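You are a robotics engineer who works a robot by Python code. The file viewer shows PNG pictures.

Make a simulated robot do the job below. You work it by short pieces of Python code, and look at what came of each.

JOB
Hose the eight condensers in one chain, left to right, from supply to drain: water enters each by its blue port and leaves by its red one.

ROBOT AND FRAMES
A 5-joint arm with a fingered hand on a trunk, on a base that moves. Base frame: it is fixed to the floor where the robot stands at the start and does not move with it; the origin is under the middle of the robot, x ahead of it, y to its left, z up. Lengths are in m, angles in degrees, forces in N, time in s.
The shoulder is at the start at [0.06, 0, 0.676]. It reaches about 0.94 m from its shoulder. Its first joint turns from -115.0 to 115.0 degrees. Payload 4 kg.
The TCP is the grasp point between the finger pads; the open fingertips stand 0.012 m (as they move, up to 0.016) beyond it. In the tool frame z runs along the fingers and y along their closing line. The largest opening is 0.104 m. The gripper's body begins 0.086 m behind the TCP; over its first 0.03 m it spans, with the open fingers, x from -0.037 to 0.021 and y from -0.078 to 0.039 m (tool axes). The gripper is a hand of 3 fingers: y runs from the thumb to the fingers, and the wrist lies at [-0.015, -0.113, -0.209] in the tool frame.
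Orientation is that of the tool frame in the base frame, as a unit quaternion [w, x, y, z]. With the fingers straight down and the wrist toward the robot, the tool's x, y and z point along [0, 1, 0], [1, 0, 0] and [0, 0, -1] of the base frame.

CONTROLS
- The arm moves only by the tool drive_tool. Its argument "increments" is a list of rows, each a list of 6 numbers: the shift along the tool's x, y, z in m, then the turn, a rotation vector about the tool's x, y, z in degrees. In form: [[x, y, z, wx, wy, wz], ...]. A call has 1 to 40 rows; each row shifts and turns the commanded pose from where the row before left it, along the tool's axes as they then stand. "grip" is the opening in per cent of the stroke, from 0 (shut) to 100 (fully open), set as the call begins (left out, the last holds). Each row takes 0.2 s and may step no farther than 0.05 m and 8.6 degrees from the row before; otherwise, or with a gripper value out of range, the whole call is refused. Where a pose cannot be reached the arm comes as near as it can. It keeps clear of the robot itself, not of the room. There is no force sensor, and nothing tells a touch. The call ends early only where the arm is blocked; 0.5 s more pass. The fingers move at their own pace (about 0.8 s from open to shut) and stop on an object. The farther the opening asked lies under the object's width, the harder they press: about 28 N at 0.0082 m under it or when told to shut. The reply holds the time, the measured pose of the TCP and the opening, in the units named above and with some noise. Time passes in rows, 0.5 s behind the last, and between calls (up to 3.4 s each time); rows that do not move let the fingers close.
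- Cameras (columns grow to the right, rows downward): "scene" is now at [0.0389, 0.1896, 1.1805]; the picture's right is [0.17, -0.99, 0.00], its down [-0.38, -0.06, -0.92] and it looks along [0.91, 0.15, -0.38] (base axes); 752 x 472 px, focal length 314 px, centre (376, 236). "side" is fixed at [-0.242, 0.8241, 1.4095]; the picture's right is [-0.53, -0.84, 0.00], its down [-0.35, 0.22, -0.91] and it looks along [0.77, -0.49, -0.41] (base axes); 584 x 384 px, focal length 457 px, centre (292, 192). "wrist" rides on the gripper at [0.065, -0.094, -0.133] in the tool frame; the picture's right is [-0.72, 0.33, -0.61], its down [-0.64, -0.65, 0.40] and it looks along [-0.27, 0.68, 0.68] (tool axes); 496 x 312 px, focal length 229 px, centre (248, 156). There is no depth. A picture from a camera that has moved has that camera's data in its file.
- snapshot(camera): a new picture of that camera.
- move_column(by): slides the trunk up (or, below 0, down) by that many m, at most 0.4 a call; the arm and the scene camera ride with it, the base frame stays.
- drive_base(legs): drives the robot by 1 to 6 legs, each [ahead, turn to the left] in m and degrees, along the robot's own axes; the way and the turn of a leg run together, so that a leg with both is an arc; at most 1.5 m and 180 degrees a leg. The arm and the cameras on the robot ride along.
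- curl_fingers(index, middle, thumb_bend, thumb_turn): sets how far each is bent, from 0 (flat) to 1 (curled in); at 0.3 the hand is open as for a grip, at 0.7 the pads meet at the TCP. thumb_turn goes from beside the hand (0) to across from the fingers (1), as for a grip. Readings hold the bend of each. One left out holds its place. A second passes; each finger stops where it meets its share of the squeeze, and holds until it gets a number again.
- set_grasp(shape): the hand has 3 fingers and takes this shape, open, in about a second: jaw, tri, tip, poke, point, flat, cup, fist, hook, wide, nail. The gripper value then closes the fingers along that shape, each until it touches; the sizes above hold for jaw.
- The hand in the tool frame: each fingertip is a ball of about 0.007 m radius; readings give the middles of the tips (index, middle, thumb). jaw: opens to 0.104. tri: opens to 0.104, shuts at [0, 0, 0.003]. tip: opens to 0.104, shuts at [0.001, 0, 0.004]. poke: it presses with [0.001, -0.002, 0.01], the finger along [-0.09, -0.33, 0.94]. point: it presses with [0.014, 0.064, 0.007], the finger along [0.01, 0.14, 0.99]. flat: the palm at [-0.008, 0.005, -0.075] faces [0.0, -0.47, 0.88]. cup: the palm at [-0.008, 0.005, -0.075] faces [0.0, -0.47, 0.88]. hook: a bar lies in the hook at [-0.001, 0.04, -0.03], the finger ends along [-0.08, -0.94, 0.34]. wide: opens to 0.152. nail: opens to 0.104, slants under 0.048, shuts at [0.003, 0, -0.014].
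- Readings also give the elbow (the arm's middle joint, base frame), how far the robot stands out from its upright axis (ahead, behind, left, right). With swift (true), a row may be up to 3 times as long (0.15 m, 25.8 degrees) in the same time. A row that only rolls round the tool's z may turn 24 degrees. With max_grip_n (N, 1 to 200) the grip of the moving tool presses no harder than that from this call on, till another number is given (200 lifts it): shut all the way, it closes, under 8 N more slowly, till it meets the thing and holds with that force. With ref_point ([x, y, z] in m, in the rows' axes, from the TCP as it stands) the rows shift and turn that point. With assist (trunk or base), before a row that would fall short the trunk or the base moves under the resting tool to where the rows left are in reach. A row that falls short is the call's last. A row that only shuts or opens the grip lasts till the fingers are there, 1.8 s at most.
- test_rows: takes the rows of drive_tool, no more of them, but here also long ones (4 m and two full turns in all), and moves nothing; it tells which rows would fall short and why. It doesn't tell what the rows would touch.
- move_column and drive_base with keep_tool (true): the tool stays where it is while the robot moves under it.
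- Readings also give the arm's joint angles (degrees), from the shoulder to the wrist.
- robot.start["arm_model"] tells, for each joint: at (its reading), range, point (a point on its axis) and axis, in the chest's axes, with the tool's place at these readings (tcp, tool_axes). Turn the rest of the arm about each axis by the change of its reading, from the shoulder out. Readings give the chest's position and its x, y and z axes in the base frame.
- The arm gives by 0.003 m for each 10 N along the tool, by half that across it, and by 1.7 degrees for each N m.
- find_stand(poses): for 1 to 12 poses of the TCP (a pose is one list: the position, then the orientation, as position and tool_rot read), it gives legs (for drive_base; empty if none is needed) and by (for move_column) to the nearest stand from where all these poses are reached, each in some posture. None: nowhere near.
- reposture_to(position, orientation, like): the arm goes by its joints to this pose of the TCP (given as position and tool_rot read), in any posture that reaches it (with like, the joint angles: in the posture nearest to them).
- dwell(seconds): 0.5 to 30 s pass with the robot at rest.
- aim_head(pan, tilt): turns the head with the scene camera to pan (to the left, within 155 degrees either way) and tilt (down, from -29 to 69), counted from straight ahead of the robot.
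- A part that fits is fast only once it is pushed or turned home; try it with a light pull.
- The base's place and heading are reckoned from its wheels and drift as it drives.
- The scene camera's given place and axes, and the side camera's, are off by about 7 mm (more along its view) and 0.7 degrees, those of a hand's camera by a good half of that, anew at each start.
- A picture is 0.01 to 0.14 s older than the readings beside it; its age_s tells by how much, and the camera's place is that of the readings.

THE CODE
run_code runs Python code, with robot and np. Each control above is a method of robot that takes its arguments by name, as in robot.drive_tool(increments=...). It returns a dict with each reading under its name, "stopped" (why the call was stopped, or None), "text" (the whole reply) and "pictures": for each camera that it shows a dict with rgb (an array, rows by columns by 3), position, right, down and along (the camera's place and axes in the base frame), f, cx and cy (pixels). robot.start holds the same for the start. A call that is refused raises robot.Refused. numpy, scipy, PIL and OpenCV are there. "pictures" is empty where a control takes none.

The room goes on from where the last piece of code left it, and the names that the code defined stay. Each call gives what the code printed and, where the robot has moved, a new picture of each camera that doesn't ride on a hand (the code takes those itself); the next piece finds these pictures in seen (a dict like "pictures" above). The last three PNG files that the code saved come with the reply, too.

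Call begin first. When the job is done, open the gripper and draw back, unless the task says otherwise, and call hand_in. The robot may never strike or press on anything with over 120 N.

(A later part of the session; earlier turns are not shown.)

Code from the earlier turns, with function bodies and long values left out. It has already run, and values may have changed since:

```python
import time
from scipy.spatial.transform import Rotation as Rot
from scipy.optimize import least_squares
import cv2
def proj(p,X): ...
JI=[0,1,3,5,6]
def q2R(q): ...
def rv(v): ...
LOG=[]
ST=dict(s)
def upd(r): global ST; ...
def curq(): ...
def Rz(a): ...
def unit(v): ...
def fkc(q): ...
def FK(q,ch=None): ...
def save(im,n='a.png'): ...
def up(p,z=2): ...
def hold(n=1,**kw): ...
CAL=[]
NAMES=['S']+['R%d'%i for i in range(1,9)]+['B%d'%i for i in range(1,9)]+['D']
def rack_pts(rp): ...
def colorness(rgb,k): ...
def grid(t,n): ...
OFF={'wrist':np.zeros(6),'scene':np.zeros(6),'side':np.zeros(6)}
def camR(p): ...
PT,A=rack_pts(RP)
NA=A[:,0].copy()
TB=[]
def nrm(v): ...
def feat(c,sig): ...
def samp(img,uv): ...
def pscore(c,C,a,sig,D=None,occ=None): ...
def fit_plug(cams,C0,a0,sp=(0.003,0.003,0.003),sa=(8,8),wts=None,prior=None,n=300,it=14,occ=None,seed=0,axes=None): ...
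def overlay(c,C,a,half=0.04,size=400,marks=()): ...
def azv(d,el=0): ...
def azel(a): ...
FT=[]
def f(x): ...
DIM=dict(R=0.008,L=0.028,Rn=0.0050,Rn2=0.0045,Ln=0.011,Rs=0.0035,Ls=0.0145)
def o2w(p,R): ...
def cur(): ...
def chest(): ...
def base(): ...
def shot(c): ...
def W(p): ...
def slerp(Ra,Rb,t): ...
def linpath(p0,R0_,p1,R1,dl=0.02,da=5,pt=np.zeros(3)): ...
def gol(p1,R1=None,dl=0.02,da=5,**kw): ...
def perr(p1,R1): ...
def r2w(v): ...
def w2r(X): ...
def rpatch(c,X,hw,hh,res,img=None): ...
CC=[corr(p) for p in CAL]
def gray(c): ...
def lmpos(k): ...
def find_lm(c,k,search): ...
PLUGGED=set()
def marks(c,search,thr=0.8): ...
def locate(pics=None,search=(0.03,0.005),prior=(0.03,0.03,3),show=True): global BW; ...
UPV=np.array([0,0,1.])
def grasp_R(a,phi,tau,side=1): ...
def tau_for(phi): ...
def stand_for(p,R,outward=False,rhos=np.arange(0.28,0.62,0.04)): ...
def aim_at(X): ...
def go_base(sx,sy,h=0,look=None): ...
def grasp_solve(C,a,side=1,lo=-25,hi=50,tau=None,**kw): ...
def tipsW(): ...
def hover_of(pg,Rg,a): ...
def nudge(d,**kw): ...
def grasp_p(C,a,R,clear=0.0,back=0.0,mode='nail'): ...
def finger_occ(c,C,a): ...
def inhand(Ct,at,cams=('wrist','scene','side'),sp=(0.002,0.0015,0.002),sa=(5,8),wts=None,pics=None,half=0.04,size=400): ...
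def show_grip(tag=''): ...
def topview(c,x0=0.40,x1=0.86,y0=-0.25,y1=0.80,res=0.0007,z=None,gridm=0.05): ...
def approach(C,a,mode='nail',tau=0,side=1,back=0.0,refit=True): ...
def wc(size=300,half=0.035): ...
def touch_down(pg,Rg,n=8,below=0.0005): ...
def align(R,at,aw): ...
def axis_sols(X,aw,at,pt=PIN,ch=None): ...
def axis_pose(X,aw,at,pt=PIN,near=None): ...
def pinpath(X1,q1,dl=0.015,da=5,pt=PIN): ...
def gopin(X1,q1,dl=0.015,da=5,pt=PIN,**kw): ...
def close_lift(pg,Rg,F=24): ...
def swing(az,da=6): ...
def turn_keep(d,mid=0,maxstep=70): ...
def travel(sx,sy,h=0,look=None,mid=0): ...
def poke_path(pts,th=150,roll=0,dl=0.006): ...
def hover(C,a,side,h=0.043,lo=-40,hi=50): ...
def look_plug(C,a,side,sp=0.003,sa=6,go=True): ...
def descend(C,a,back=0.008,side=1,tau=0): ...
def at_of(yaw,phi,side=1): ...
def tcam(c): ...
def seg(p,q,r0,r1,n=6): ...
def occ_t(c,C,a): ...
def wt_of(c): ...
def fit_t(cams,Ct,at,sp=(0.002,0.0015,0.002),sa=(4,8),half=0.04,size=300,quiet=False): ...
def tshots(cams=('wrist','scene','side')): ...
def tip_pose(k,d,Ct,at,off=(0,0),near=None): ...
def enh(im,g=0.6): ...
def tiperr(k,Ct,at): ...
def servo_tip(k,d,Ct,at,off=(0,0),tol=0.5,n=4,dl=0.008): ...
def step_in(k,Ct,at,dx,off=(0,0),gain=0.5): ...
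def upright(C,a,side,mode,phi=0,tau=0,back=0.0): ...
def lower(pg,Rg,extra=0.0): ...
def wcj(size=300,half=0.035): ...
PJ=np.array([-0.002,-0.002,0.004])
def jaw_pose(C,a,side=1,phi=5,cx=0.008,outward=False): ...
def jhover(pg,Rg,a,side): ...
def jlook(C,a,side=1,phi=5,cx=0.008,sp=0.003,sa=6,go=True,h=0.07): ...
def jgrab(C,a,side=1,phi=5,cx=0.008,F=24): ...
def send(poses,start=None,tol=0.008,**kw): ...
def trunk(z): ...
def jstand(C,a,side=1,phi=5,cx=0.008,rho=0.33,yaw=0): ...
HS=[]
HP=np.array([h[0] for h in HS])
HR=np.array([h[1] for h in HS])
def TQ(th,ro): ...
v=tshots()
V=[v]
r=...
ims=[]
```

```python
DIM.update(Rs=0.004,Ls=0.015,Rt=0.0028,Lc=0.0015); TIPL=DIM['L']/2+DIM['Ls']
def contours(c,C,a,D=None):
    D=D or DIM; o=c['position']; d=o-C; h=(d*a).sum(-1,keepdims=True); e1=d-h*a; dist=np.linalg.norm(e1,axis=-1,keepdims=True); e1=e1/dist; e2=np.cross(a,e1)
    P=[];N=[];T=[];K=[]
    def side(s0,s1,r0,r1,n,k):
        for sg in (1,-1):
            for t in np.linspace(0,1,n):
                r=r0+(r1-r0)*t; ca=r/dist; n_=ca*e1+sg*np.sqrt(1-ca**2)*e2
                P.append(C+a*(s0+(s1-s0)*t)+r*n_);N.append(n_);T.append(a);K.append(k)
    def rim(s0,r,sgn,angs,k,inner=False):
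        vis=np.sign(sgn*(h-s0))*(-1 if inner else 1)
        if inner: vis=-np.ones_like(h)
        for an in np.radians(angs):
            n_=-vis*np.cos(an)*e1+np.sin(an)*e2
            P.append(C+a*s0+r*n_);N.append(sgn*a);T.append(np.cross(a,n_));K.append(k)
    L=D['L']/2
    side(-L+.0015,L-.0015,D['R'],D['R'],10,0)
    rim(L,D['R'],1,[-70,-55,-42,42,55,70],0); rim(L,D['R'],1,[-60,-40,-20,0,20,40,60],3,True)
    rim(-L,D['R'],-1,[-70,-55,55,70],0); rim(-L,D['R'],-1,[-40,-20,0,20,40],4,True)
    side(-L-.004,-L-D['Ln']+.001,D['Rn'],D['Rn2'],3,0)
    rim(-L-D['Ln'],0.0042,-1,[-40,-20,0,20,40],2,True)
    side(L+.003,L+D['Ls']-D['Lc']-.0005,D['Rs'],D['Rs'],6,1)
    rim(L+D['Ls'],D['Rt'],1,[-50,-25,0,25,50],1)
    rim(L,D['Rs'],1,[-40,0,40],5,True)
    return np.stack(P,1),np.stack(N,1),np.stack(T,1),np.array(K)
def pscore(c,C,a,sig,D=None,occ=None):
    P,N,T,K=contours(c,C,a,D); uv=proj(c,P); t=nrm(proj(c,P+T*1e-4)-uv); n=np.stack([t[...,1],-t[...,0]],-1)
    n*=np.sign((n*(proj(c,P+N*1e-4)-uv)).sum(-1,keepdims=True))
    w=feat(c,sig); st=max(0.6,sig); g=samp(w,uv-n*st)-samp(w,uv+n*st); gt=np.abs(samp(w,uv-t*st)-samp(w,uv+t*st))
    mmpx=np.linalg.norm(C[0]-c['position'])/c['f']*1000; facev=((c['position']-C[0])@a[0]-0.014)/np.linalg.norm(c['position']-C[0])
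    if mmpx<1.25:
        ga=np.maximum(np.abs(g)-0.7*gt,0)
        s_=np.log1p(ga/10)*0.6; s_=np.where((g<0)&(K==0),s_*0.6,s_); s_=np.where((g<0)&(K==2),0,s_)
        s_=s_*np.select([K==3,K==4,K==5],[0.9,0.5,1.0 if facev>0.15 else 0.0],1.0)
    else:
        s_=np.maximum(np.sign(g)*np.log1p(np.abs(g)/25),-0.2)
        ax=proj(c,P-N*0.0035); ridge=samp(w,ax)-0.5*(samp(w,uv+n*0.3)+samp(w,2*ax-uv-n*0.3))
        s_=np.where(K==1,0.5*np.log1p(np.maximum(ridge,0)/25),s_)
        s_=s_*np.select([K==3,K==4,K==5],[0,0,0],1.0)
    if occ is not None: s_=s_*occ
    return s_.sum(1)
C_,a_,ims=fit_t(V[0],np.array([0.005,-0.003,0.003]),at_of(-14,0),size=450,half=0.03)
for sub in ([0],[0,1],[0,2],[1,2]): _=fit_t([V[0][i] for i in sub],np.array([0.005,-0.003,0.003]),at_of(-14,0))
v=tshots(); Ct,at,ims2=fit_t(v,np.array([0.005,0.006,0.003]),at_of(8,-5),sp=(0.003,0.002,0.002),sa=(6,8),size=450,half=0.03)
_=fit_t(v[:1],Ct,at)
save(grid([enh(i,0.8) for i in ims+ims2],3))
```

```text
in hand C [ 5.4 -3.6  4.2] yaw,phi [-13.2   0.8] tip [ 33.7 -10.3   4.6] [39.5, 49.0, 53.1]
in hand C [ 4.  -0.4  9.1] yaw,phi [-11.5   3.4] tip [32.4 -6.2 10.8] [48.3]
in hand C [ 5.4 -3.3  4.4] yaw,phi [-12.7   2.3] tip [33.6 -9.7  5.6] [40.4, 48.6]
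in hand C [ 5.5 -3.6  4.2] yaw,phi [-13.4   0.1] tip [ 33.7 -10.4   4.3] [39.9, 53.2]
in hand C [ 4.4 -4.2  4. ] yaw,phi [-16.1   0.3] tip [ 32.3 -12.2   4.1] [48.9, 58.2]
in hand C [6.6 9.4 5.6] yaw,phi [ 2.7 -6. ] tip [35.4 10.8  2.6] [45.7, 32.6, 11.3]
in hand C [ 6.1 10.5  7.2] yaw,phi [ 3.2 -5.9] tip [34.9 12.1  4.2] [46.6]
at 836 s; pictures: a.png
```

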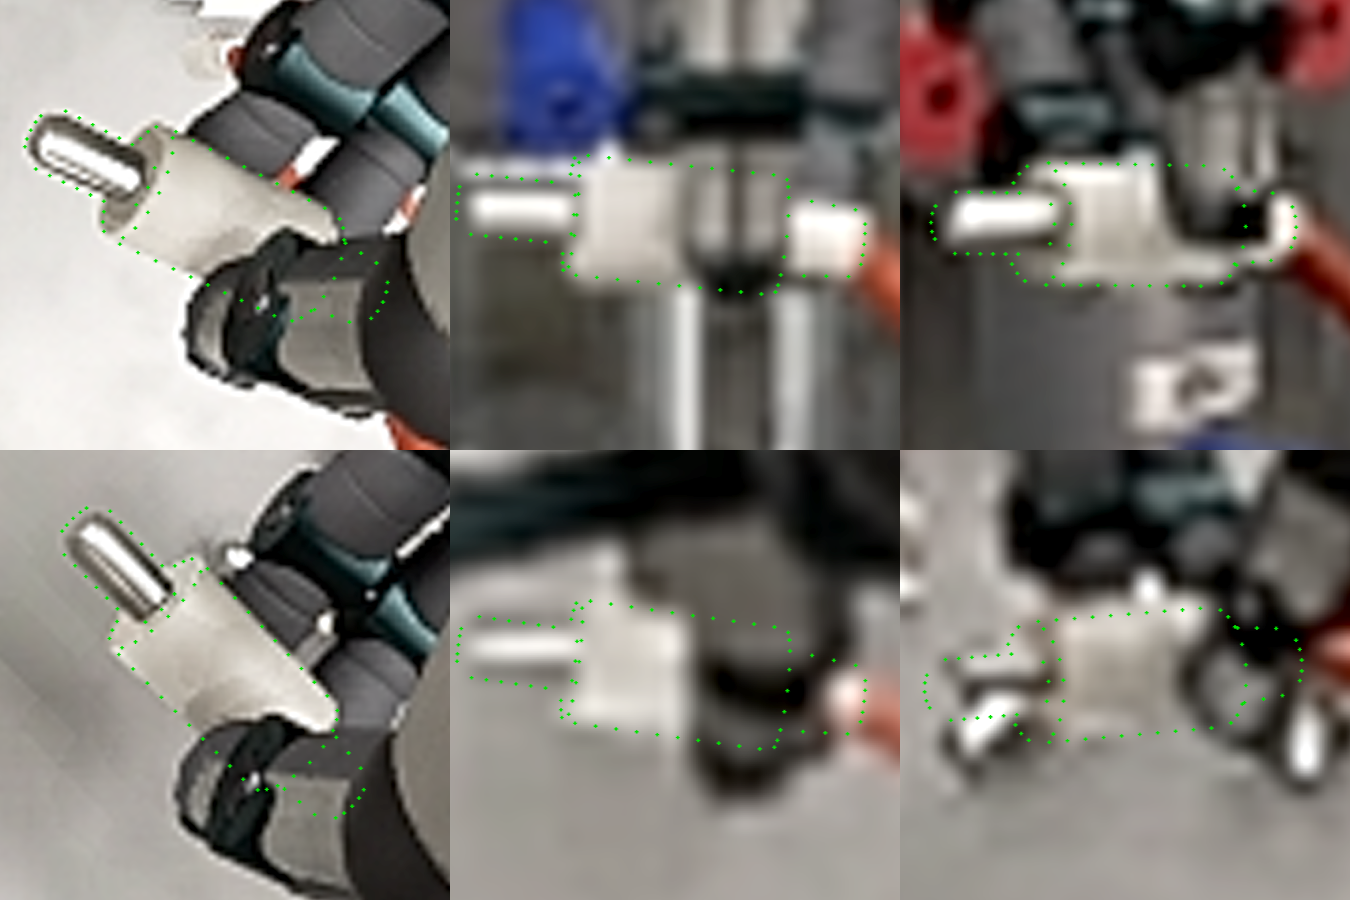

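```python
sets=[(C_,a_,V[0],[occ_t(c,C_,a_) for c in V[0]],[1,.6,.6]),(Ct,at,v[:2],[occ_t(c,Ct,at) for c in v[:2]],[1,.6])]
for j in range(2): sets.append((FT[j][0]+[0,0,0.0008],FT[j][1],FT[j][2][:2],[None,None],[1,1]))
keys=['R','L','Rs','Ls','Rt','Ln','Rn']
rng=np.random.default_rng(1); mu=np.zeros(len(keys)); sd=np.array([.2,.3,.2,.4,.4,.3,.2]); 
def setscore(S_,D,n=60,it=4):
    C0,a0,cams,occ,wts=S_; u=unit(np.cross(a0,[0.3,0.5,0.8])); w_=np.cross(a0,u); m=np.zeros(5); s_=np.array([.0005]*3+[.02]*2); r=np.random.default_rng(0)
    for i in range(it):
        x=m+s_*r.standard_normal((n,5)); x[0]=m; Cs=C0+x[:,:3]; as_=nrm(a0+x[:,3:4]*u+x[:,4:5]*w_)
        sc=sum(w*pscore(c,Cs,as_,0.5,D,o) for c,o,w in zip(cams,occ,wts)); el=x[np.argsort(-sc)[:8]]; m=el.mean(0); s_=0.5*s_+0.4*el.std(0)
    return sc.max()
t0=time.time()
for it in range(6):
    xs=mu+sd*rng.standard_normal((24,len(keys))); vals=[]
    for x in xs:
        D=dict(DIM); D.update({k:DIM[k]+x[i]*1e-3 for i,k in enumerate(keys)}); vals.append(sum(setscore(S_,D) for S_ in sets))
    el=xs[np.argsort(vals)[::-1][:6]]; mu=el.mean(0); sd=0.6*sd+0.4*el.std(0); print(round(max(vals),1),{k:round(DIM[k]*1000+mu[i],2) for i,k in enumerate(keys)},round(time.time()-t0))
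```

```text
402.2 {'R': np.float64(7.9), 'L': np.float64(27.95), 'Rs': np.float64(3.86), 'Ls': np.float64(15.03), 'Rt': np.float64(2.79), 'Ln': np.float64(10.78), 'Rn': np.float64(4.91)} 9
410.0 {'R': np.float64(7.84), 'L': np.float64(27.74), 'Rs': np.float64(3.82), 'Ls': np.float64(14.75), 'Rt': np.float64(2.74), 'Ln': np.float64(10.68), 'Rn': np.float64(4.86)} 18
415.2 {'R': np.float64(7.88), 'L': np.float64(27.85), 'Rs': np.float64(3.8), 'Ls': np.float64(14.56), 'Rt': np.float64(2.5), 'Ln': np.float64(10.8), 'Rn': np.float64(4.87)} 26
419.0 {'R': np.float64(7.84), 'L': np.float64(27.73), 'Rs': np.float64(3.6), 'Ls': np.float64(14.29), 'Rt': np.float64(2.42), 'Ln': np.float64(10.76), 'Rn': np.float64(4.79)} 35
419.3 {'R': np.float64(7.86), 'L': np.float64(27.7), 'Rs': np.float64(3.6), 'Ls': np.float64(14.2), 'Rt': np.float64(2.33), 'Ln': np.float64(10.76), 'Rn': np.float64(4.75)} 43
418.9 {'R': np.float64(7.88), 'L': np.float64(27.6), 'Rs': np.float64(3.53), 'Ls': np.float64(14.2), 'Rt': np.float64(2.12), 'Ln': np.float64(10.83), 'Rn': np.float64(4.7)} 51
at 836 s; pictures: none, as the robot has not moved
```

```python
DIM.update(R=0.0079,L=0.0277,Rs=0.00355,Ls=0.0142,Rt=0.0022,Ln=0.0108,Rn=0.0048); TIPL=DIM['L']/2+DIM['Ls']
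_=fit_t(V[0][:1],C_,a_); _=fit_t(V[0],C_,a_)
gopin([0.56,0.24,1.0],TQ(160,15),pt=PJ); gopin([0.52,0.27,1.13],TQ(175,20),pt=PJ); show_grip()
upd(robot.drive_base(legs=[[0,15],[0.21,0]])); swing(10); upd(robot.drive_base(legs=[[0,-20]])); aim_at([0.78,0.4,1.0]); locate(); print(base()); show_grip()
gopin([0.70,0.45,1.13],TQ(178,30),pt=PJ); hold(3)
v=tshots(); Ct,at,ims=fit_t(v,Ct,at,size=400,half=0.03); _=fit_t(v[:1],Ct,at); V=[v]
save(np.hstack([enh(i,0.8) for i in ims]))
```

```text
in hand C [ 5.8 -2.8  6. ] yaw,phi [-12.2   2.1] tip [33.2 -8.7  6.9] [53.0]
in hand C [ 6.1 -4.1  4.1] yaw,phi [-12.5   1.2] tip [ 33.5 -10.2   4.6] [51.0, 49.3, 52.1]
 gap 0.0078 [[6.6, 16.3, 3.4], [-10.8, 14.8, 5.5], [-1.8, -5.3, 1.1]] [0.63, 0.64, 0.67, 1.0]
locate n [10] shift mm/deg [ 0.25 -2.03  0.03] med px 0.06
locate n [11] shift mm/deg [ 0.    0.04 -0.  ] med px 0.05
[ 0.1969  0.2772 15.1538]
 gap 0.0079 [[6.0, 16.2, 3.2], [-10.8, 14.8, 5.5], [-1.8, -5.3, 1.1]] [0.64, 0.64, 0.67, 1.0]
in hand C [8.  5.3 2.5] yaw,phi [ 3.1 -8.8] tip [35.7  6.9 -1.7] [40.5, 53.8, 50.4]
in hand C [7.2 7.6 5.6] yaw,phi [ 3.8 -8.7] tip [34.9  9.5  1.4] [45.1]
at 854 s; pictures: scene, side, a.png
```

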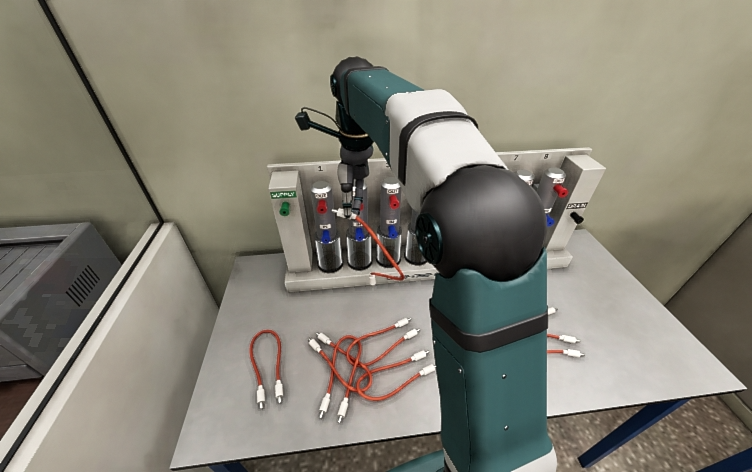

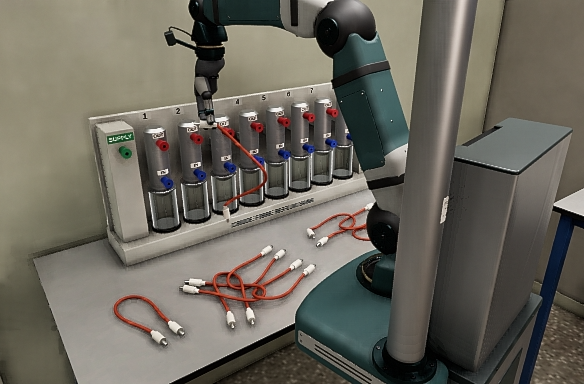

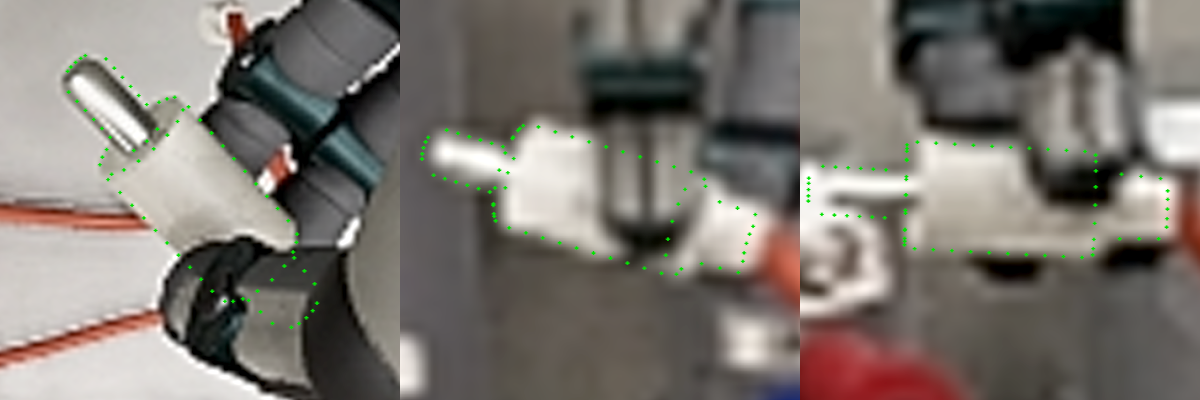

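```python
o=tip_pose('B1',0.03,Ct,at); print(o[2],o[3]); Xp=o[0]+o[1]@PJ; print(Xp)
gopin([0.735,0.68,1.11],TQ(160,70),pt=PJ); hold(5); gopin([0.735,0.68,1.02],TQ(160,80),pt=PJ,dl=0.008); im1=shot('side')['rgb']
gopin([0.745,0.515,0.951],o[2],pt=PJ,dl=0.01); hold(2); aim_at([0.78,0.5,0.92]); locate(search=(0.005,))
print(servo_tip('B1',0.03,Ct,at)); show_grip()
v=tshots(); Ct2,at2,ims=fit_t(v,Ct,at,size=400,half=0.03); _=fit_t(v[:1],Ct,at); print(tiperr('B1',Ct2,at2))
save(np.hstack([enh(i,0.8) for i in ims])); save(np.hstack([im1[72:],v[0]['rgb']]),'b.png')
```

```text
[-4.9812 33.9167 77.9458 73.4744 99.0132] 33.39815155888398
[0.7682 0.5204 0.9549]
locate n [5] shift mm/deg [ 0.41 -0.48 -0.04] med px 0.12
(array([-30.7306,  -1.616 ,  -0.3056]), array([-0.1, -0.1]))
 gap 0.0079 [[6.0, 16.2, 3.2], [-10.8, 14.8, 5.5], [-1.8, -5.3, 1.1]] [0.64, 0.64, 0.67, 1.0]
in hand C [7.3 6.9 2.3] yaw,phi [ 0.2 -8.4] tip [35.1  7.  -1.7] [57.7, 36.7, 36.5]
in hand C [7.5 6.7 2.1] yaw,phi [-0.2 -8.9] tip [35.2  6.6 -2.3] [58.0]
(array([-31.3221,  -1.7903,  -0.3184]), array([2.5, 1.2]))
at 872 s; pictures: scene, side, a.png, b.png
```

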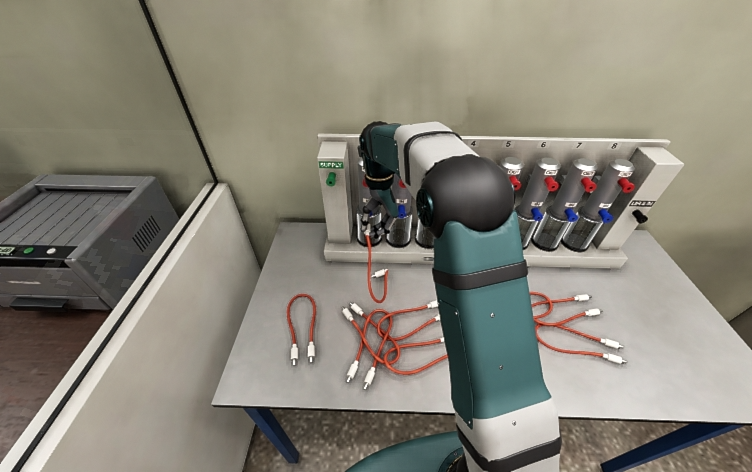

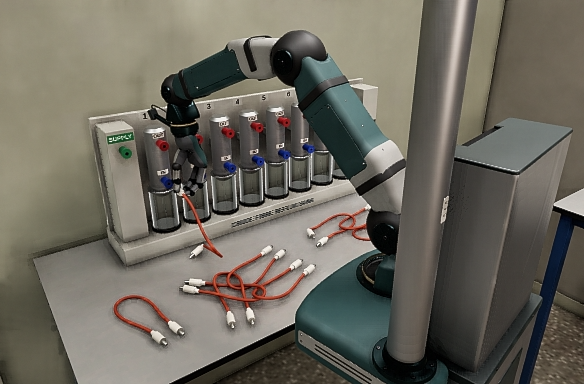

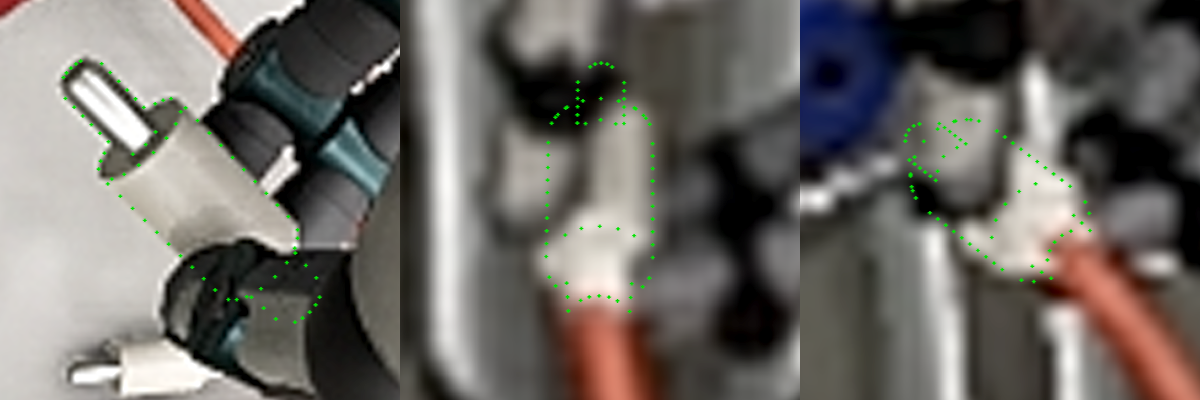

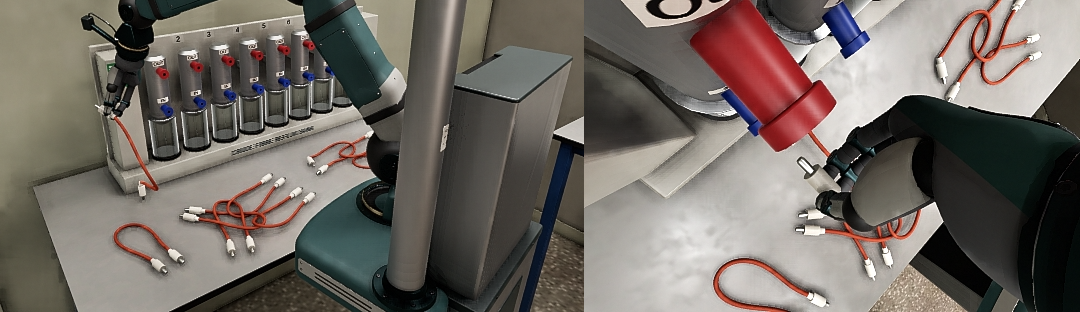

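```python
def port_overlay(c,ks,z=3,box=None):
    im=up(c,z)
    for k in ks:
        for dep,r_ in ((0,0.0115),(0.008,0.0115),(0,0.0037)):
            an=np.linspace(0,2*np.pi,28)[:,None]; uv=proj(c,PT[k]+NA*dep+r_*(np.cos(an)*A[:,1]+np.sin(an)*UPV))*z-0.5
            for q in uv: cv2.circle(im,(int(q[0]*16),int(q[1]*16)),16,(255,255,0),-1,cv2.LINE_AA,4)
    return im if box is None else im[box[1]*z:box[3]*z,box[0]*z:box[2]*z]
Ct=(Ct+Ct2)/2; at=unit(at+at2)
cw=W(shot('wrist')); save(port_overlay(cw,['R1','B1','B2'],3,(100,0,320,220)),'b.png')
for i in range(8):
    e=step_in('B1',Ct,at,3.3,gain=0.5); print(e)
ims=[wcj()]
```

```text
(array([-27.4975,  -0.5478,  -0.0901]), array([1.3, 0.6]))
(array([-24.3001,   0.399 ,   1.8881]), array([1.2, 0.6]))
(array([-20.0919,   0.2868,  -1.5901]), array([1.3, 0.6]))
(array([-17.6202,  -0.1382,   1.9099]), array([1.3, 0.6]))
(array([-14.2173,  -0.1249,  -0.5576]), array([1.3, 0.5]))
(array([-11.9904,   1.1793,  -0.0576]), array([1.3, 0.5]))
(array([-7.8705, -1.0017,  1.0424]), array([1.3, 0.5]))
(array([-4.1663, -1.2577, -0.6901]), array([1.3, 0.6]))
at 877 s; pictures: scene, side, b.png
```

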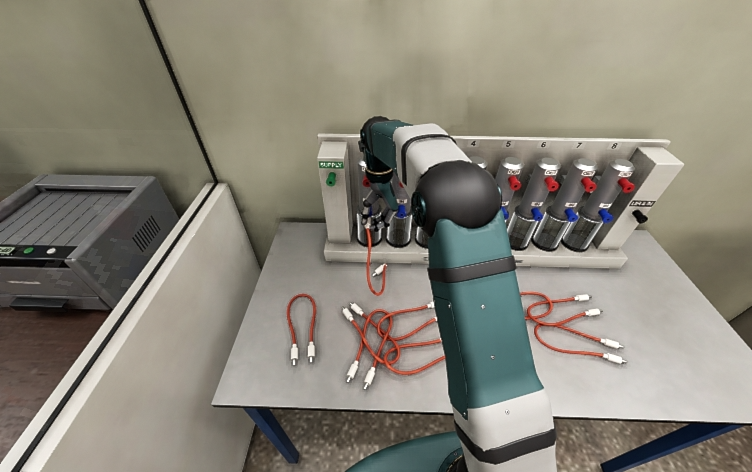

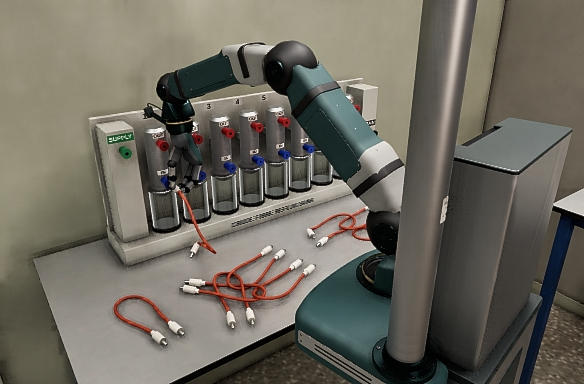

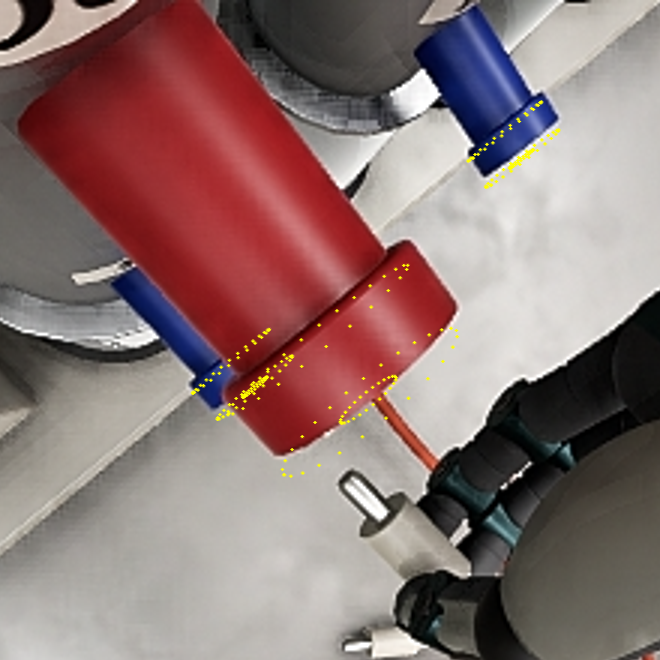

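```python
rows=[]
for p in CAL[:17]+TB:
    st=p['st']; R=q2R(st['tool_rot']); Rc=camR(p)
    rows.append([*(Rc.T@(np.array(st['position'])-p['position'])*1000),*np.degrees(Rot.from_matrix(R.T@Rc).as_rotvec())])
rows=np.array(rows); print(rows.mean(0),rows.std(0))
TC=rows[:,:3].mean(0)/1000; RTC=rv(np.radians(rows[:,3:].mean(0)))
def camtcp():
    p=shot('wrist'); Rc=camR(p); return o2w(p['position']+Rc@TC,Rc@RTC.T)
def tiperr2(k,Ct,at):
    tp,R=camtcp(); return (tp+R@(Ct+at*TIPL)-PT[k])@A*1000
print(tiperr('B1',Ct,at)[0],tiperr2('B1',Ct,at))
for d in ([0,0,0],[0,0,0],[-2,0,0],[-2,0,0],[0,0,0],[2,0,0],[0,1,0],[0,0,0],[0,0,0.5],[0,0,0.5],[0,0,-1]):
    nudge(A@np.array(d)/1000); print(d,tiperr('B1',Ct,at)[0].round(1),tiperr2('B1',Ct,at).round(1),((FK(curq())[0]-cur()[0])@A*1000).round(1))
```

```text
[ -4.0446  33.4371 172.2385 -38.8433  47.8836 134.3643] [1.0363 0.6787 0.8441 0.1336 0.0985 0.1019]
[-4.1663 -1.2577 -0.6901] [-4.2041 -0.3088 -0.313 ]
[0, 0, 0] [-4.4 -1.2 -1.1] [-4.2 -0.3 -0.4] [-0.8  1.6  0.4]
[0, 0, 0] [-4.4 -1.2 -1.1] [-4.2 -0.3 -0.3] [-0.8  1.6  0.4]
[-2, 0, 0] [-7.3 -0.6 -0.7] [-5.9 -1.3 -1.2] [ 0.1  1.5 -0.5]
[-2, 0, 0] [-8.   0.5 -2. ] [-8.7 -1.1 -1.2] [-1.2 -0.2  0.7]
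[0, 0, 0] [-7.9  0.5 -1.9] [-8.6 -1.1 -1.1] [-0.6 -0.1  1.2]
[2, 0, 0] [-5.3 -0.4 -0.4] [-5.6  0.7 -0.6] [-1.6  1.3 -1. ]
[0, 1, 0] [-5.4  2.3 -1.3] [-6.4  0.6 -0. ] [-1.4 -0.3  0.3]
[0, 0, 0] [-5.4  2.3 -1.5] [-6.5  0.6 -0.2] [-1.4 -0.3  0.5]
[0, 0, 0.5] [-5.5  2.3 -1.5] [-6.5  0.6 -0.2] [-1.3 -0.3  0.5]
[0, 0, 0.5] [-5.8  0.6  1.1] [-6.   1.3 -0.6] [-0.8  1.4 -1.5]
[0, 0, -1] [-5.7  1.7 -1.6] [-5.7  0.9 -0.8] [-1.   0.3  0.6]
at 883 s; pictures: scene, side
```

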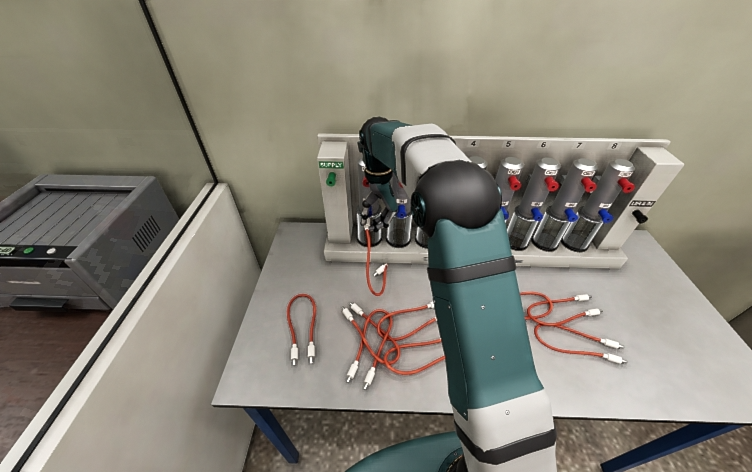

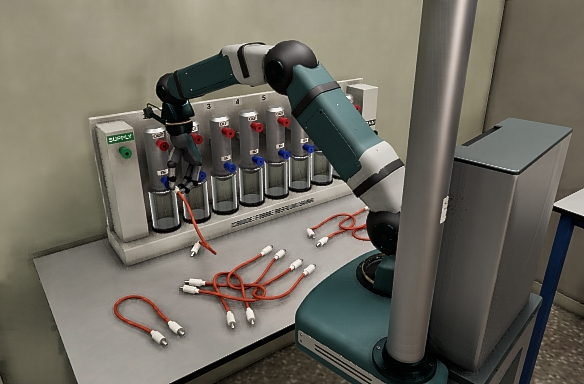

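```python
seen_=set(); Dq=[];Dp=[];Dr=[]
for r in LOG:
    key=tuple(r['position'])
    if key in seen_ or 'chest axes' not in r: continue
    seen_.add(key); q=np.array(r['joint angles'])[JI]; Cc=Rot.from_matrix(np.array(r['chest axes']).T).as_matrix(); c=np.array(r['chest position'])
    p,R,e,w=fkc(q); Az=Rz(-q[0])
    Dq.append(q); Dp.append(Az.T@(Cc.T@(np.array(r['position'])-c)-p)); Dr.append(Az.T@Rot.from_matrix(Cc.T@q2R(r['tool_rot'])@R.T).as_rotvec())
Dq,Dp,Dr=map(np.array,(Dq,Dp,Dr)); print(len(Dq),Dp.mean(0)*1000,Dp.std(0)*1000,np.degrees(Dr.mean(0)),np.degrees(Dr.std(0)))
def bfeat(q):
    a1,a2,a3=np.radians([q[1],q[1]+q[2],q[1]+q[2]+q[3]]); ro=np.radians(q[4]); y=np.radians(q[0])
    return np.array([1,np.sin(a1),np.cos(a1),np.sin(a2),np.cos(a2),np.sin(a3),np.cos(a3),np.sin(ro),np.cos(ro),np.sin(y)])
Fm=np.array([bfeat(q) for q in Dq]); ok=np.linalg.norm(Dp-Dp.mean(0),axis=1)<0.004
lam=np.eye(10)*0.5; lam[0,0]=0
KP=np.linalg.solve(Fm[ok].T@Fm[ok]+lam,Fm[ok].T@Dp[ok]); KR=np.linalg.solve(Fm[ok].T@Fm[ok]+lam,Fm[ok].T@Dr[ok])
print((Dp-Fm@KP)[ok].std(0)*1000,np.degrees((Dr-Fm@KR)[ok].std(0)))
def est_o(st):
    q=np.array(st['joint angles'])[JI]; Cc=Rot.from_matrix(np.array(st['chest axes']).T).as_matrix(); p,R,e,w=fkc(q); Az=Rz(-q[0]); f=bfeat(q)
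    pe=np.array(st['chest position'])+Cc@(p+Az@(f@KP)); Re=Cc@rv(Az@(f@KR))@R
    return 0.88*pe+0.12*np.array(st['position']),slerp(Re,q2R(st['tool_rot']),0.3)
rows=[]
for p in CAL[:17]+TB:
    tp,R=est_o(p['st']); Rc=camR(p); rows.append([*(R.T@(p['position']-tp)*1000),*np.degrees(Rot.from_matrix(R.T@Rc).as_rotvec())])
rows=np.array(rows); print(rows.mean(0),rows.std(0))
```

```text
424 [-0.1301  0.0454 -0.1539] [0.826  0.9475 0.9813] [ 0.0009 -0.0017  0.0017] [0.064  0.0786 0.0828]
[0.7827 0.9002 0.9366] [0.0633 0.0762 0.0817]
[  65.1425  -94.9952 -133.2616  -38.8662   47.9028  134.3689] [0.8287 0.6747 0.7219 0.0728 0.0644 0.0845]
at 883 s; pictures: none, as the robot has not moved
```

```python
CAM_P=rows[:,:3].mean(0)/1000; CAM_R=rv(np.radians(rows[:,3:].mean(0)))
def cur(): return o2w(*est_o(ST))
_o=OFF['wrist']; CAMC_P=CAM_P+CAM_R@_o[:3]; CAMC_R=CAM_R@rv(_o[3:])
def wcam(p,tp=None,R=None):
    """wrist picture with the camera placed rigidly on the tool pose (tool frame if none)"""
    tp=np.zeros(3) if tp is None else tp; R=np.eye(3) if R is None else R; Rc=R@CAMC_R
    return dict(position=tp+R@CAMC_P,right=Rc[:,0],down=Rc[:,1],along=Rc[:,2],f=p['f'],cx=p['cx'],cy=p['cy'],rgb=p['rgb'],cam='wrist')
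def fused(p):
    Rc=camR(p); R2=Rc@CAM_R.T; p2=p['position']-R2@CAM_P; p1,R1=est_o(ST)
    return o2w((p1+p2)/2,slerp(R1,R2,0.5))
def tshots(cams=('scene','side'),pose=None):
    p=shot('wrist'); tp,R=pose or fused(p); out=[wcam(p)]
    for n in cams:
        c=W(shot(n)); out.append(dict(position=R.T@(c['position']-tp),right=R.T@c['right'],down=R.T@c['down'],along=R.T@c['along'],f=c['f'],cx=c['cx'],cy=c['cy'],rgb=c['rgb'],cam=n))
    return out
PD=dict(d0=0.0008,lc=0.007,rc=0.0115,rb=0.0098)
def port_edges(c,k,D=None):
    D=D or PD; X=PT[k]+NA*D['d0']; d=c['position']-X; h=d@NA; e1=d-h*NA; dist=np.linalg.norm(e1); e1/=dist; e2=np.cross(NA,e1); P=[];N=[];T=[]
    for s0,s1,r,n in ((0.0012,D['lc']-0.0012,D['rc'],3),(D['lc']+0.006,0.027,D['rb'],4)):
        for sg in (1,-1):
            ca=r/dist; n_=ca*e1+sg*np.sqrt(1-ca*ca)*e2
            for t in np.linspace(s0,s1,n): P.append(X+NA*t+r*n_);N.append(n_);T.append(NA)
    for an in np.radians([-70,-55,-40,-20,0,20,40,55,70] if k not in PLUGGED else [-75,-62,62,75]):
        n_=np.sign(h)*np.cos(an)*e1+np.sin(an)*e2; P.append(X+D['rc']*n_);N.append(-NA);T.append(np.cross(NA,n_))
    return np.array(P),np.array(N),np.array(T)
def port_meas(c,k,D=None,w=4.0):
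    P,N,T=port_edges(c,k,D); z=(P-c['position'])@c['along']
    if z.min()<0.03 or z.max()>0.42: return None
    uv=proj(c,P); t=nrm(proj(c,P+T*1e-4)-uv); n=np.stack([t[:,1],-t[:,0]],-1); n*=np.sign((n*(proj(c,P+N*1e-4)-uv)).sum(-1,keepdims=True))
    key='col'+k[0]
    if key not in c:
        f=c['rgb'].astype(np.float32); c[key]=(colorness(c['rgb'],k)/(f.max(-1)+25)) if k!='D' else 0.8-np.clip(f.mean(-1),0,130)/160
    ww=w*c['f']/z.mean()/1000+1.5; ss=np.linspace(-ww-1.5,ww+1.5,61); pr=samp(c[key],uv[:,None]+n[:,None]*ss[None,:,None])
    H,W_=c['rgb'].shape[:2]; out=[]
    for i in range(len(P)):
        if not(3<uv[i,0]<W_-3 and 3<uv[i,1]<H-3): continue
        hi=pr[i,:8].mean() if pr[i,:8].mean()>0.25 else pr[i,:30].max(); lo=pr[i,-8:].mean()
        if hi-lo<0.2 or lo>0.22: continue
        m=(hi+lo)/2; js=np.where((pr[i,:-1]>=m)&(pr[i,1:]<m))[0]
        if len(js)==0: continue
        j=js[-1]; s_=ss[j]+(ss[1]-ss[0])*(pr[i,j]-m)/(pr[i,j]-pr[i,j+1]); out.append((P[i],n[i],uv[i]+n[i]*s_,i))
    return out
def rack_fix(p,tp,R,prior=0.001,show=True):
    """tool position corrected by the port outlines in wrist picture p"""
    t0=tp.copy(); c=wcam(p,tp,R)
    for w in (3.0,1.2):
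        M=sum([port_meas(c,k,w=w) or [] for k in NAMES],[])
        if len(M)<10: print('rack_fix: few edges',len(M)); return tp
        P=np.array([m[0] for m in M]);n=np.array([m[1] for m in M]);uv=np.array([m[2] for m in M])
        def res(x): return np.concatenate([((proj(c,P-x)-uv)*n).sum(1)/0.7,(tp+x-t0)/prior])
        so=least_squares(res,np.zeros(3),loss='soft_l1',x_scale=0.001); tp=tp+so.x; c['position']=c['position']+so.x
    if show: print('rack_fix',len(M),'shift',((tp-t0)@A*1000).round(2),'med px %.2f'%(np.median(np.abs(so.fun[:-3]))*0.7))
    return tp
ks=list(PD); 
for rep in range(2):
    MM=[(c,k,m) for c in CC[:17] for k in NAMES[:-1] for m in [port_meas(c,k,w=1.5)] if m]
    def res(x):
        D=dict(zip(ks,x)); out=[]
        for c,k,m in MM:
            P=port_edges(c,k,D)[0][[e[3] for e in m]]; out.append(((proj(c,P)-np.array([e[2] for e in m]))*np.array([e[1] for e in m])).sum(1))
        return np.concatenate(out+[[(x[1]-0.007)*1e4]])
    so=least_squares(res,[PD[k] for k in ks],loss='cauchy',f_scale=0.3,x_scale=0.001); PD=dict(zip(ks,so.x)); print(PD,len(so.fun),np.median(np.abs(so.fun)))
p=shot('wrist'); tp,R=fused(p); tp2=rack_fix(p,tp,R,0.002)
save(port_overlay(wcam(p,tp2,R),['R1','B1','B2','S','R2'],2))
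```

```text
{'d0': np.float64(-0.00015070281457759535), 'lc': np.float64(0.007000006308500484), 'rc': np.float64(0.012185241937865165), 'rb': np.float64(0.009984089914917149)} 2740 0.4011012720623932
{'d0': np.float64(5.648516561782282e-05), 'lc': np.float64(0.006999965447864208), 'rc': np.float64(0.012213938947932983), 'rb': np.float64(0.01009285840731032)} 2738 0.393780031297656
rack_fix 78 shift [-1.91  0.83 -0.64] med px 0.68
at 883 s; pictures: a.png
```

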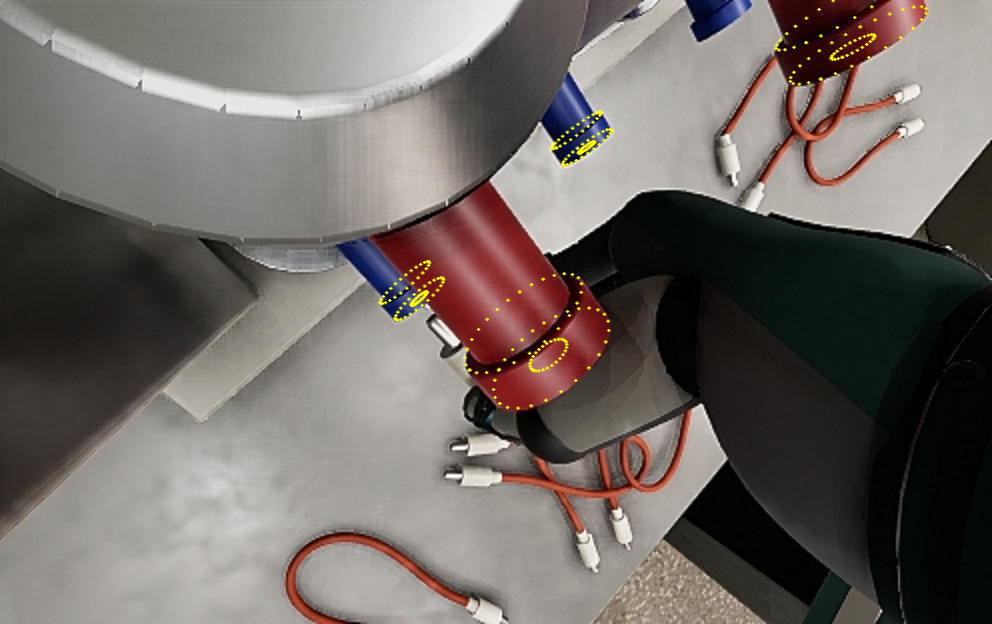

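```python
PD.update(d0=0.0,rc=0.0121,rb=0.010)
def rew(c): return wcam(dict(f=c['f'],cx=c['cx'],cy=c['cy'],rgb=c['rgb']))
_=fit_t([rew(v[0])],Ct,at); _=fit_t([rew(V[0][0])]+V[0][1:],Ct,at)
Ct,at,_=fit_t([rew(v[0])]+v[1:]+V[0][1:],Ct,at)
def meas(k,Ct,at,fix=True,show=False):
    p=shot('wrist'); tp,R=fused(p)
    if fix: tp=rack_fix(p,tp,R,0.002,show)
    return (tp+R@(Ct+at*TIPL)-PT[k])@A*1000,p,tp,R
def mv(d): return nudge(A@np.array(d,float)/1000)
for i in range(2):
    e,p,tp,R=meas('B1',Ct,at,show=True); print(e); mv([0,-e[1],-e[2]])
ims=[]
for i in range(6):
    mv([2.5,0,0]); e,p,tp,R=meas('B1',Ct,at); print(e.round(1),tiperr('B1',Ct,at)[0].round(1),ST['finger_gap'],ST['fingertips']); ims.append(enh(overlay(wcam(p),Ct+at*0.012,None,0.03,300,marks=[Ct+at*TIPL]),0.8))
save(np.hstack(ims))
```

```text
in hand C [6.9 7.1 2.4] yaw,phi [-0.3 -9.1] tip [34.6  7.  -2.1] [57.8]
in hand C [7.  6.7 2.1] yaw,phi [ 2.8 -9.3] tip [34.6  8.  -2.4] [43.4, 59.7, 54.4]
in hand C [7.  6.8 2. ] yaw,phi [-0.1 -9.1] tip [34.7  6.7 -2.4] [57.7, 36.4, 35.8, 60.0, 55.2]
rack_fix 79 shift [-1.95  0.79 -0.74] med px 0.49
[-8.6854  1.5912 -1.2337]
rack_fix 83 shift [-1.66  0.48 -0.74] med px 0.67
[-8.3465 -0.2783 -0.4068]
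[-6.8 -0.1  0.6] [-5.  -0.4  1.3] 0.0079 [[0.006, 0.0162, 0.0032], [-0.0108, 0.0148, 0.0055], [-0.0018, -0.0053, 0.0011]]
[-4.3  0.4  0.9] [-2.5  0.3  1.7] 0.0079 [[0.006, 0.0162, 0.0032], [-0.0108, 0.0148, 0.0055], [-0.0018, -0.0053, 0.0011]]
[-1.1 -0.2  0.7] [ 0.5 -1.   1.1] 0.0079 [[0.006, 0.0162, 0.0032], [-0.0108, 0.0148, 0.0055], [-0.0018, -0.0053, 0.0011]]
[0.3 0.  1.1] [ 1.9 -0.4  1.1] 0.0079 [[0.006, 0.0162, 0.0032], [-0.0108, 0.0148, 0.0055], [-0.003, -0.0048, 0.0007]]
[1.3 0.4 1. ] [ 3.5 -1.3 -0.2] 0.008 [[0.006, 0.0162, 0.0032], [-0.0108, 0.0148, 0.0055], [-0.003, -0.0048, 0.0007]]
[ 2.2 -0.2  0.6] [ 4.8 -1.5 -0.4] 0.0085 [[0.006, 0.0162, 0.0032], [-0.0116, 0.0148, 0.005], [-0.0037, -0.0047, -0.0001]]
at 889 s; pictures: scene, side, a.png
```

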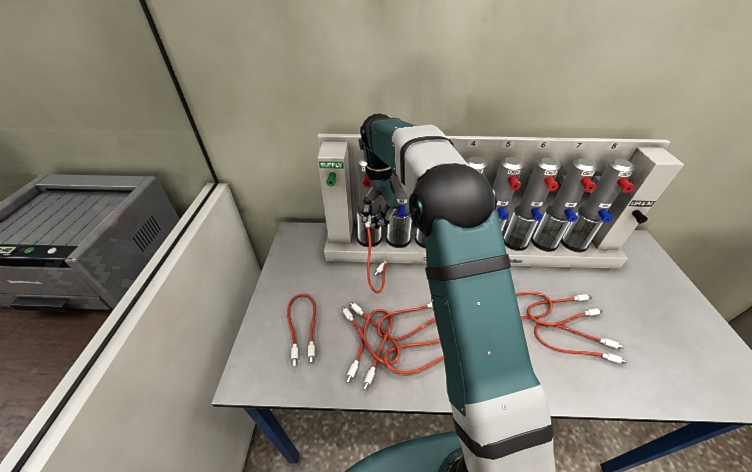

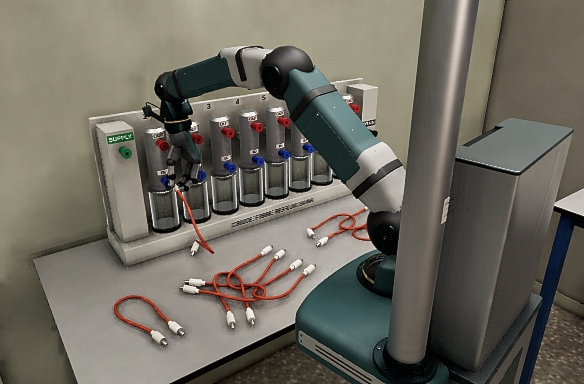

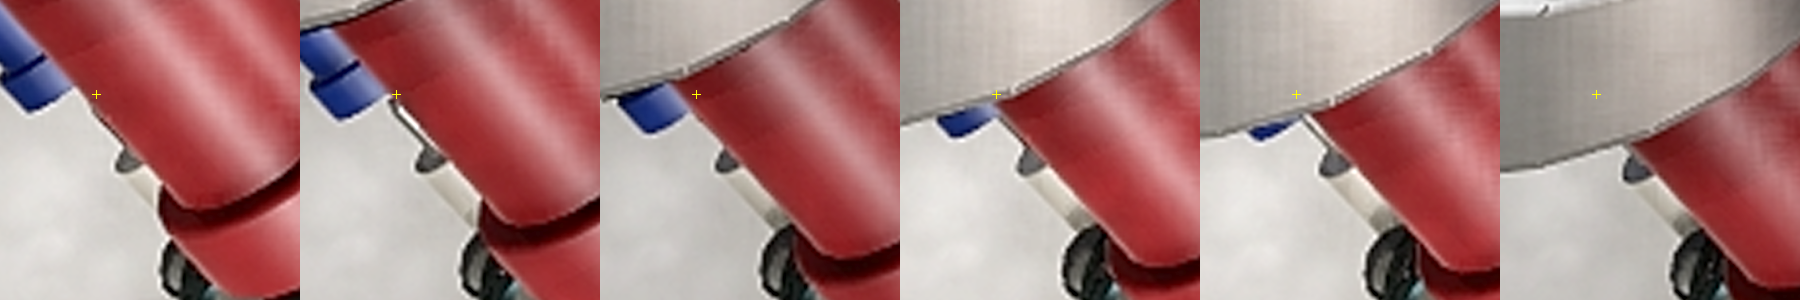

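```python
def mvn(d,n):
    p,R=cur(); d=A@np.array(d,float)/1000; return send([(p+d*k/n,R) for k in range(1,n+1)])
mvn([-11,0,0],3); e,p,tp,R=meas('B1',Ct,at,show=True); print('free',e.round(1),ST['fingertips'])
ims=[enh(overlay(wcam(p),Ct,at,0.03,300),0.8)]
for dz in (-1.2,-2.6,2.2):
    e,p,tp,R=meas('B1',Ct,at); mv([-4-e[0],-e[1],dz-e[2]]); e0,p,tp,R=meas('B1',Ct,at); f0=tiperr('B1',Ct,at)[0]
    mvn([8,0,0],4); e,p,tp,R=meas('B1',Ct,at); f1=tiperr('B1',Ct,at)[0]
    print(dz,e0.round(1),e.round(1),'advance',(f1-f0).round(1),ST['fingertips']); ims.append(enh(overlay(wcam(p),Ct,at,0.03,300),0.8))
    if f1[0]-f0[0]>7.3: break
    mvn([-8,0,0],2)
save(np.hstack(ims))
```

```text
rack_fix 81 shift [-2.04  0.41 -0.85] med px 0.60
free [-4.7  0.5  1.5] [[0.006, 0.0191, 0.0032], [-0.0105, 0.0164, 0.0049], [-0.0044, -0.0042, -0.0002]]
-1.2 [-3.7 -0.7 -1.5] [ 2.1 -0.6 -1.9] advance [ 6.  -0.  -0.3] [[0.0058, 0.0183, 0.0023], [-0.0105, 0.0164, 0.0049], [-0.0053, -0.0035, -0.0001]]
-2.6 [-3.8 -0.8 -2.8] [ 2.2 -0.8 -3.4] advance [ 5.7 -1.2 -1.9] [[0.0055, 0.0178, 0.0022], [-0.0105, 0.0164, 0.0049], [-0.0044, -0.0038, -0.0004]]
2.2 [-3.3 -1.   1.6] [ 2.  -1.   0.7] advance [ 5.4  0.6 -2.8] [[0.0055, 0.0178, 0.0022], [-0.0105, 0.0164, 0.0049], [-0.0053, -0.0039, 0.0006]]
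at 903 s; pictures: scene, side, a.png
```

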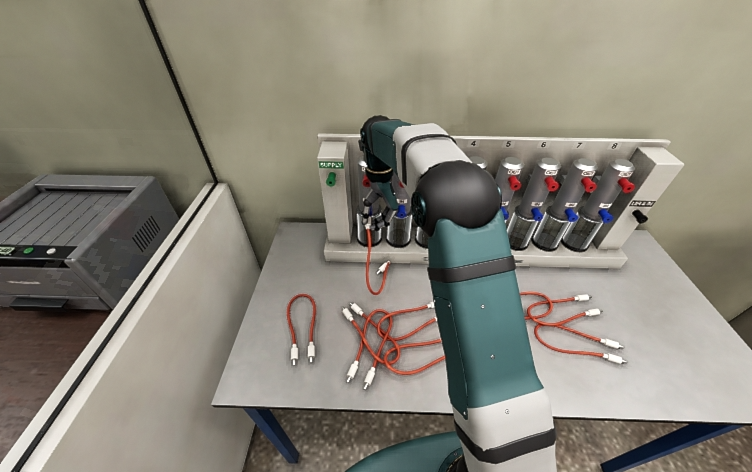

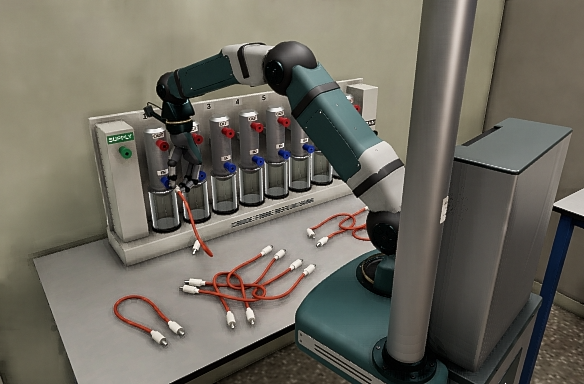

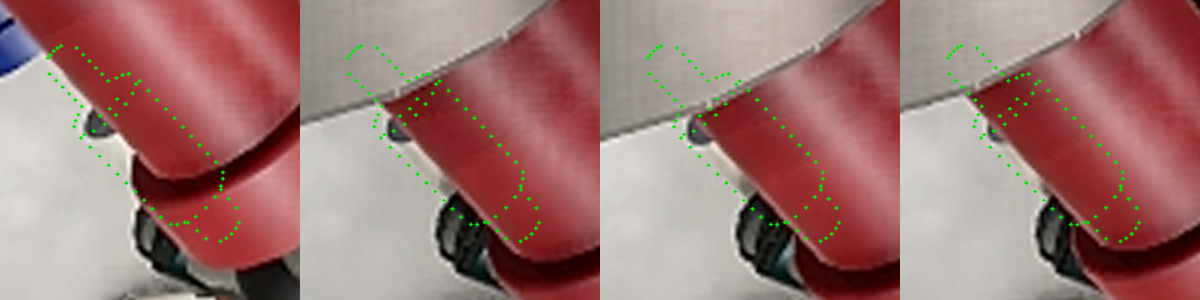

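```python
mvn([-25,0,0],5); hold(1)
v=tshots(); Ct,at,ims=fit_t(v,Ct+[-0.001,0.002,0],at,size=300,half=0.03)
mvn([-10,0,100],10); print(servo_tip('R1',0.02,Ct,at,n=0)); hold(2)
v=tshots(); Ct,at,ims2=fit_t(v,Ct,at,size=300,half=0.03); _=fit_t(v[:1],Ct,at)
e,p,tp,R=meas('R1',Ct,at,show=True); print(e,tiperr('R1',Ct,at))
save(grid([enh(i,0.8) for i in ims+ims2],6)); save(port_overlay(wcam(p,tp,R),['R1','R2','S'],3,(100,20,380,240)),'b.png')
```

```text
in hand C [4.6 7.9 2.6] yaw,phi [ -2.1 -14.2] tip [31.8  6.9 -4.2] [57.1, 38.8, 30.9]
(array([-20.8815,   0.4743,  -0.0555]), array([ 0.1, -0.1]))
in hand C [4.7 7.8 2.7] yaw,phi [ -2.  -15.6] tip [31.7  6.8 -4.8] [56.5, 43.9, 43.4]
in hand C [6.  7.2 1.5] yaw,phi [ -5.5 -18.2] tip [32.5  4.5 -7.2] [56.1]
rack_fix 114 shift [-1.33  1.72 -0.45] med px 0.46
[-22.6708   0.6823  -0.9083] (array([-19.6412,  -0.5177,  -0.4782]), array([-0.9,  0.9]))
at 910 s; pictures: scene, side, a.png, b.png
```

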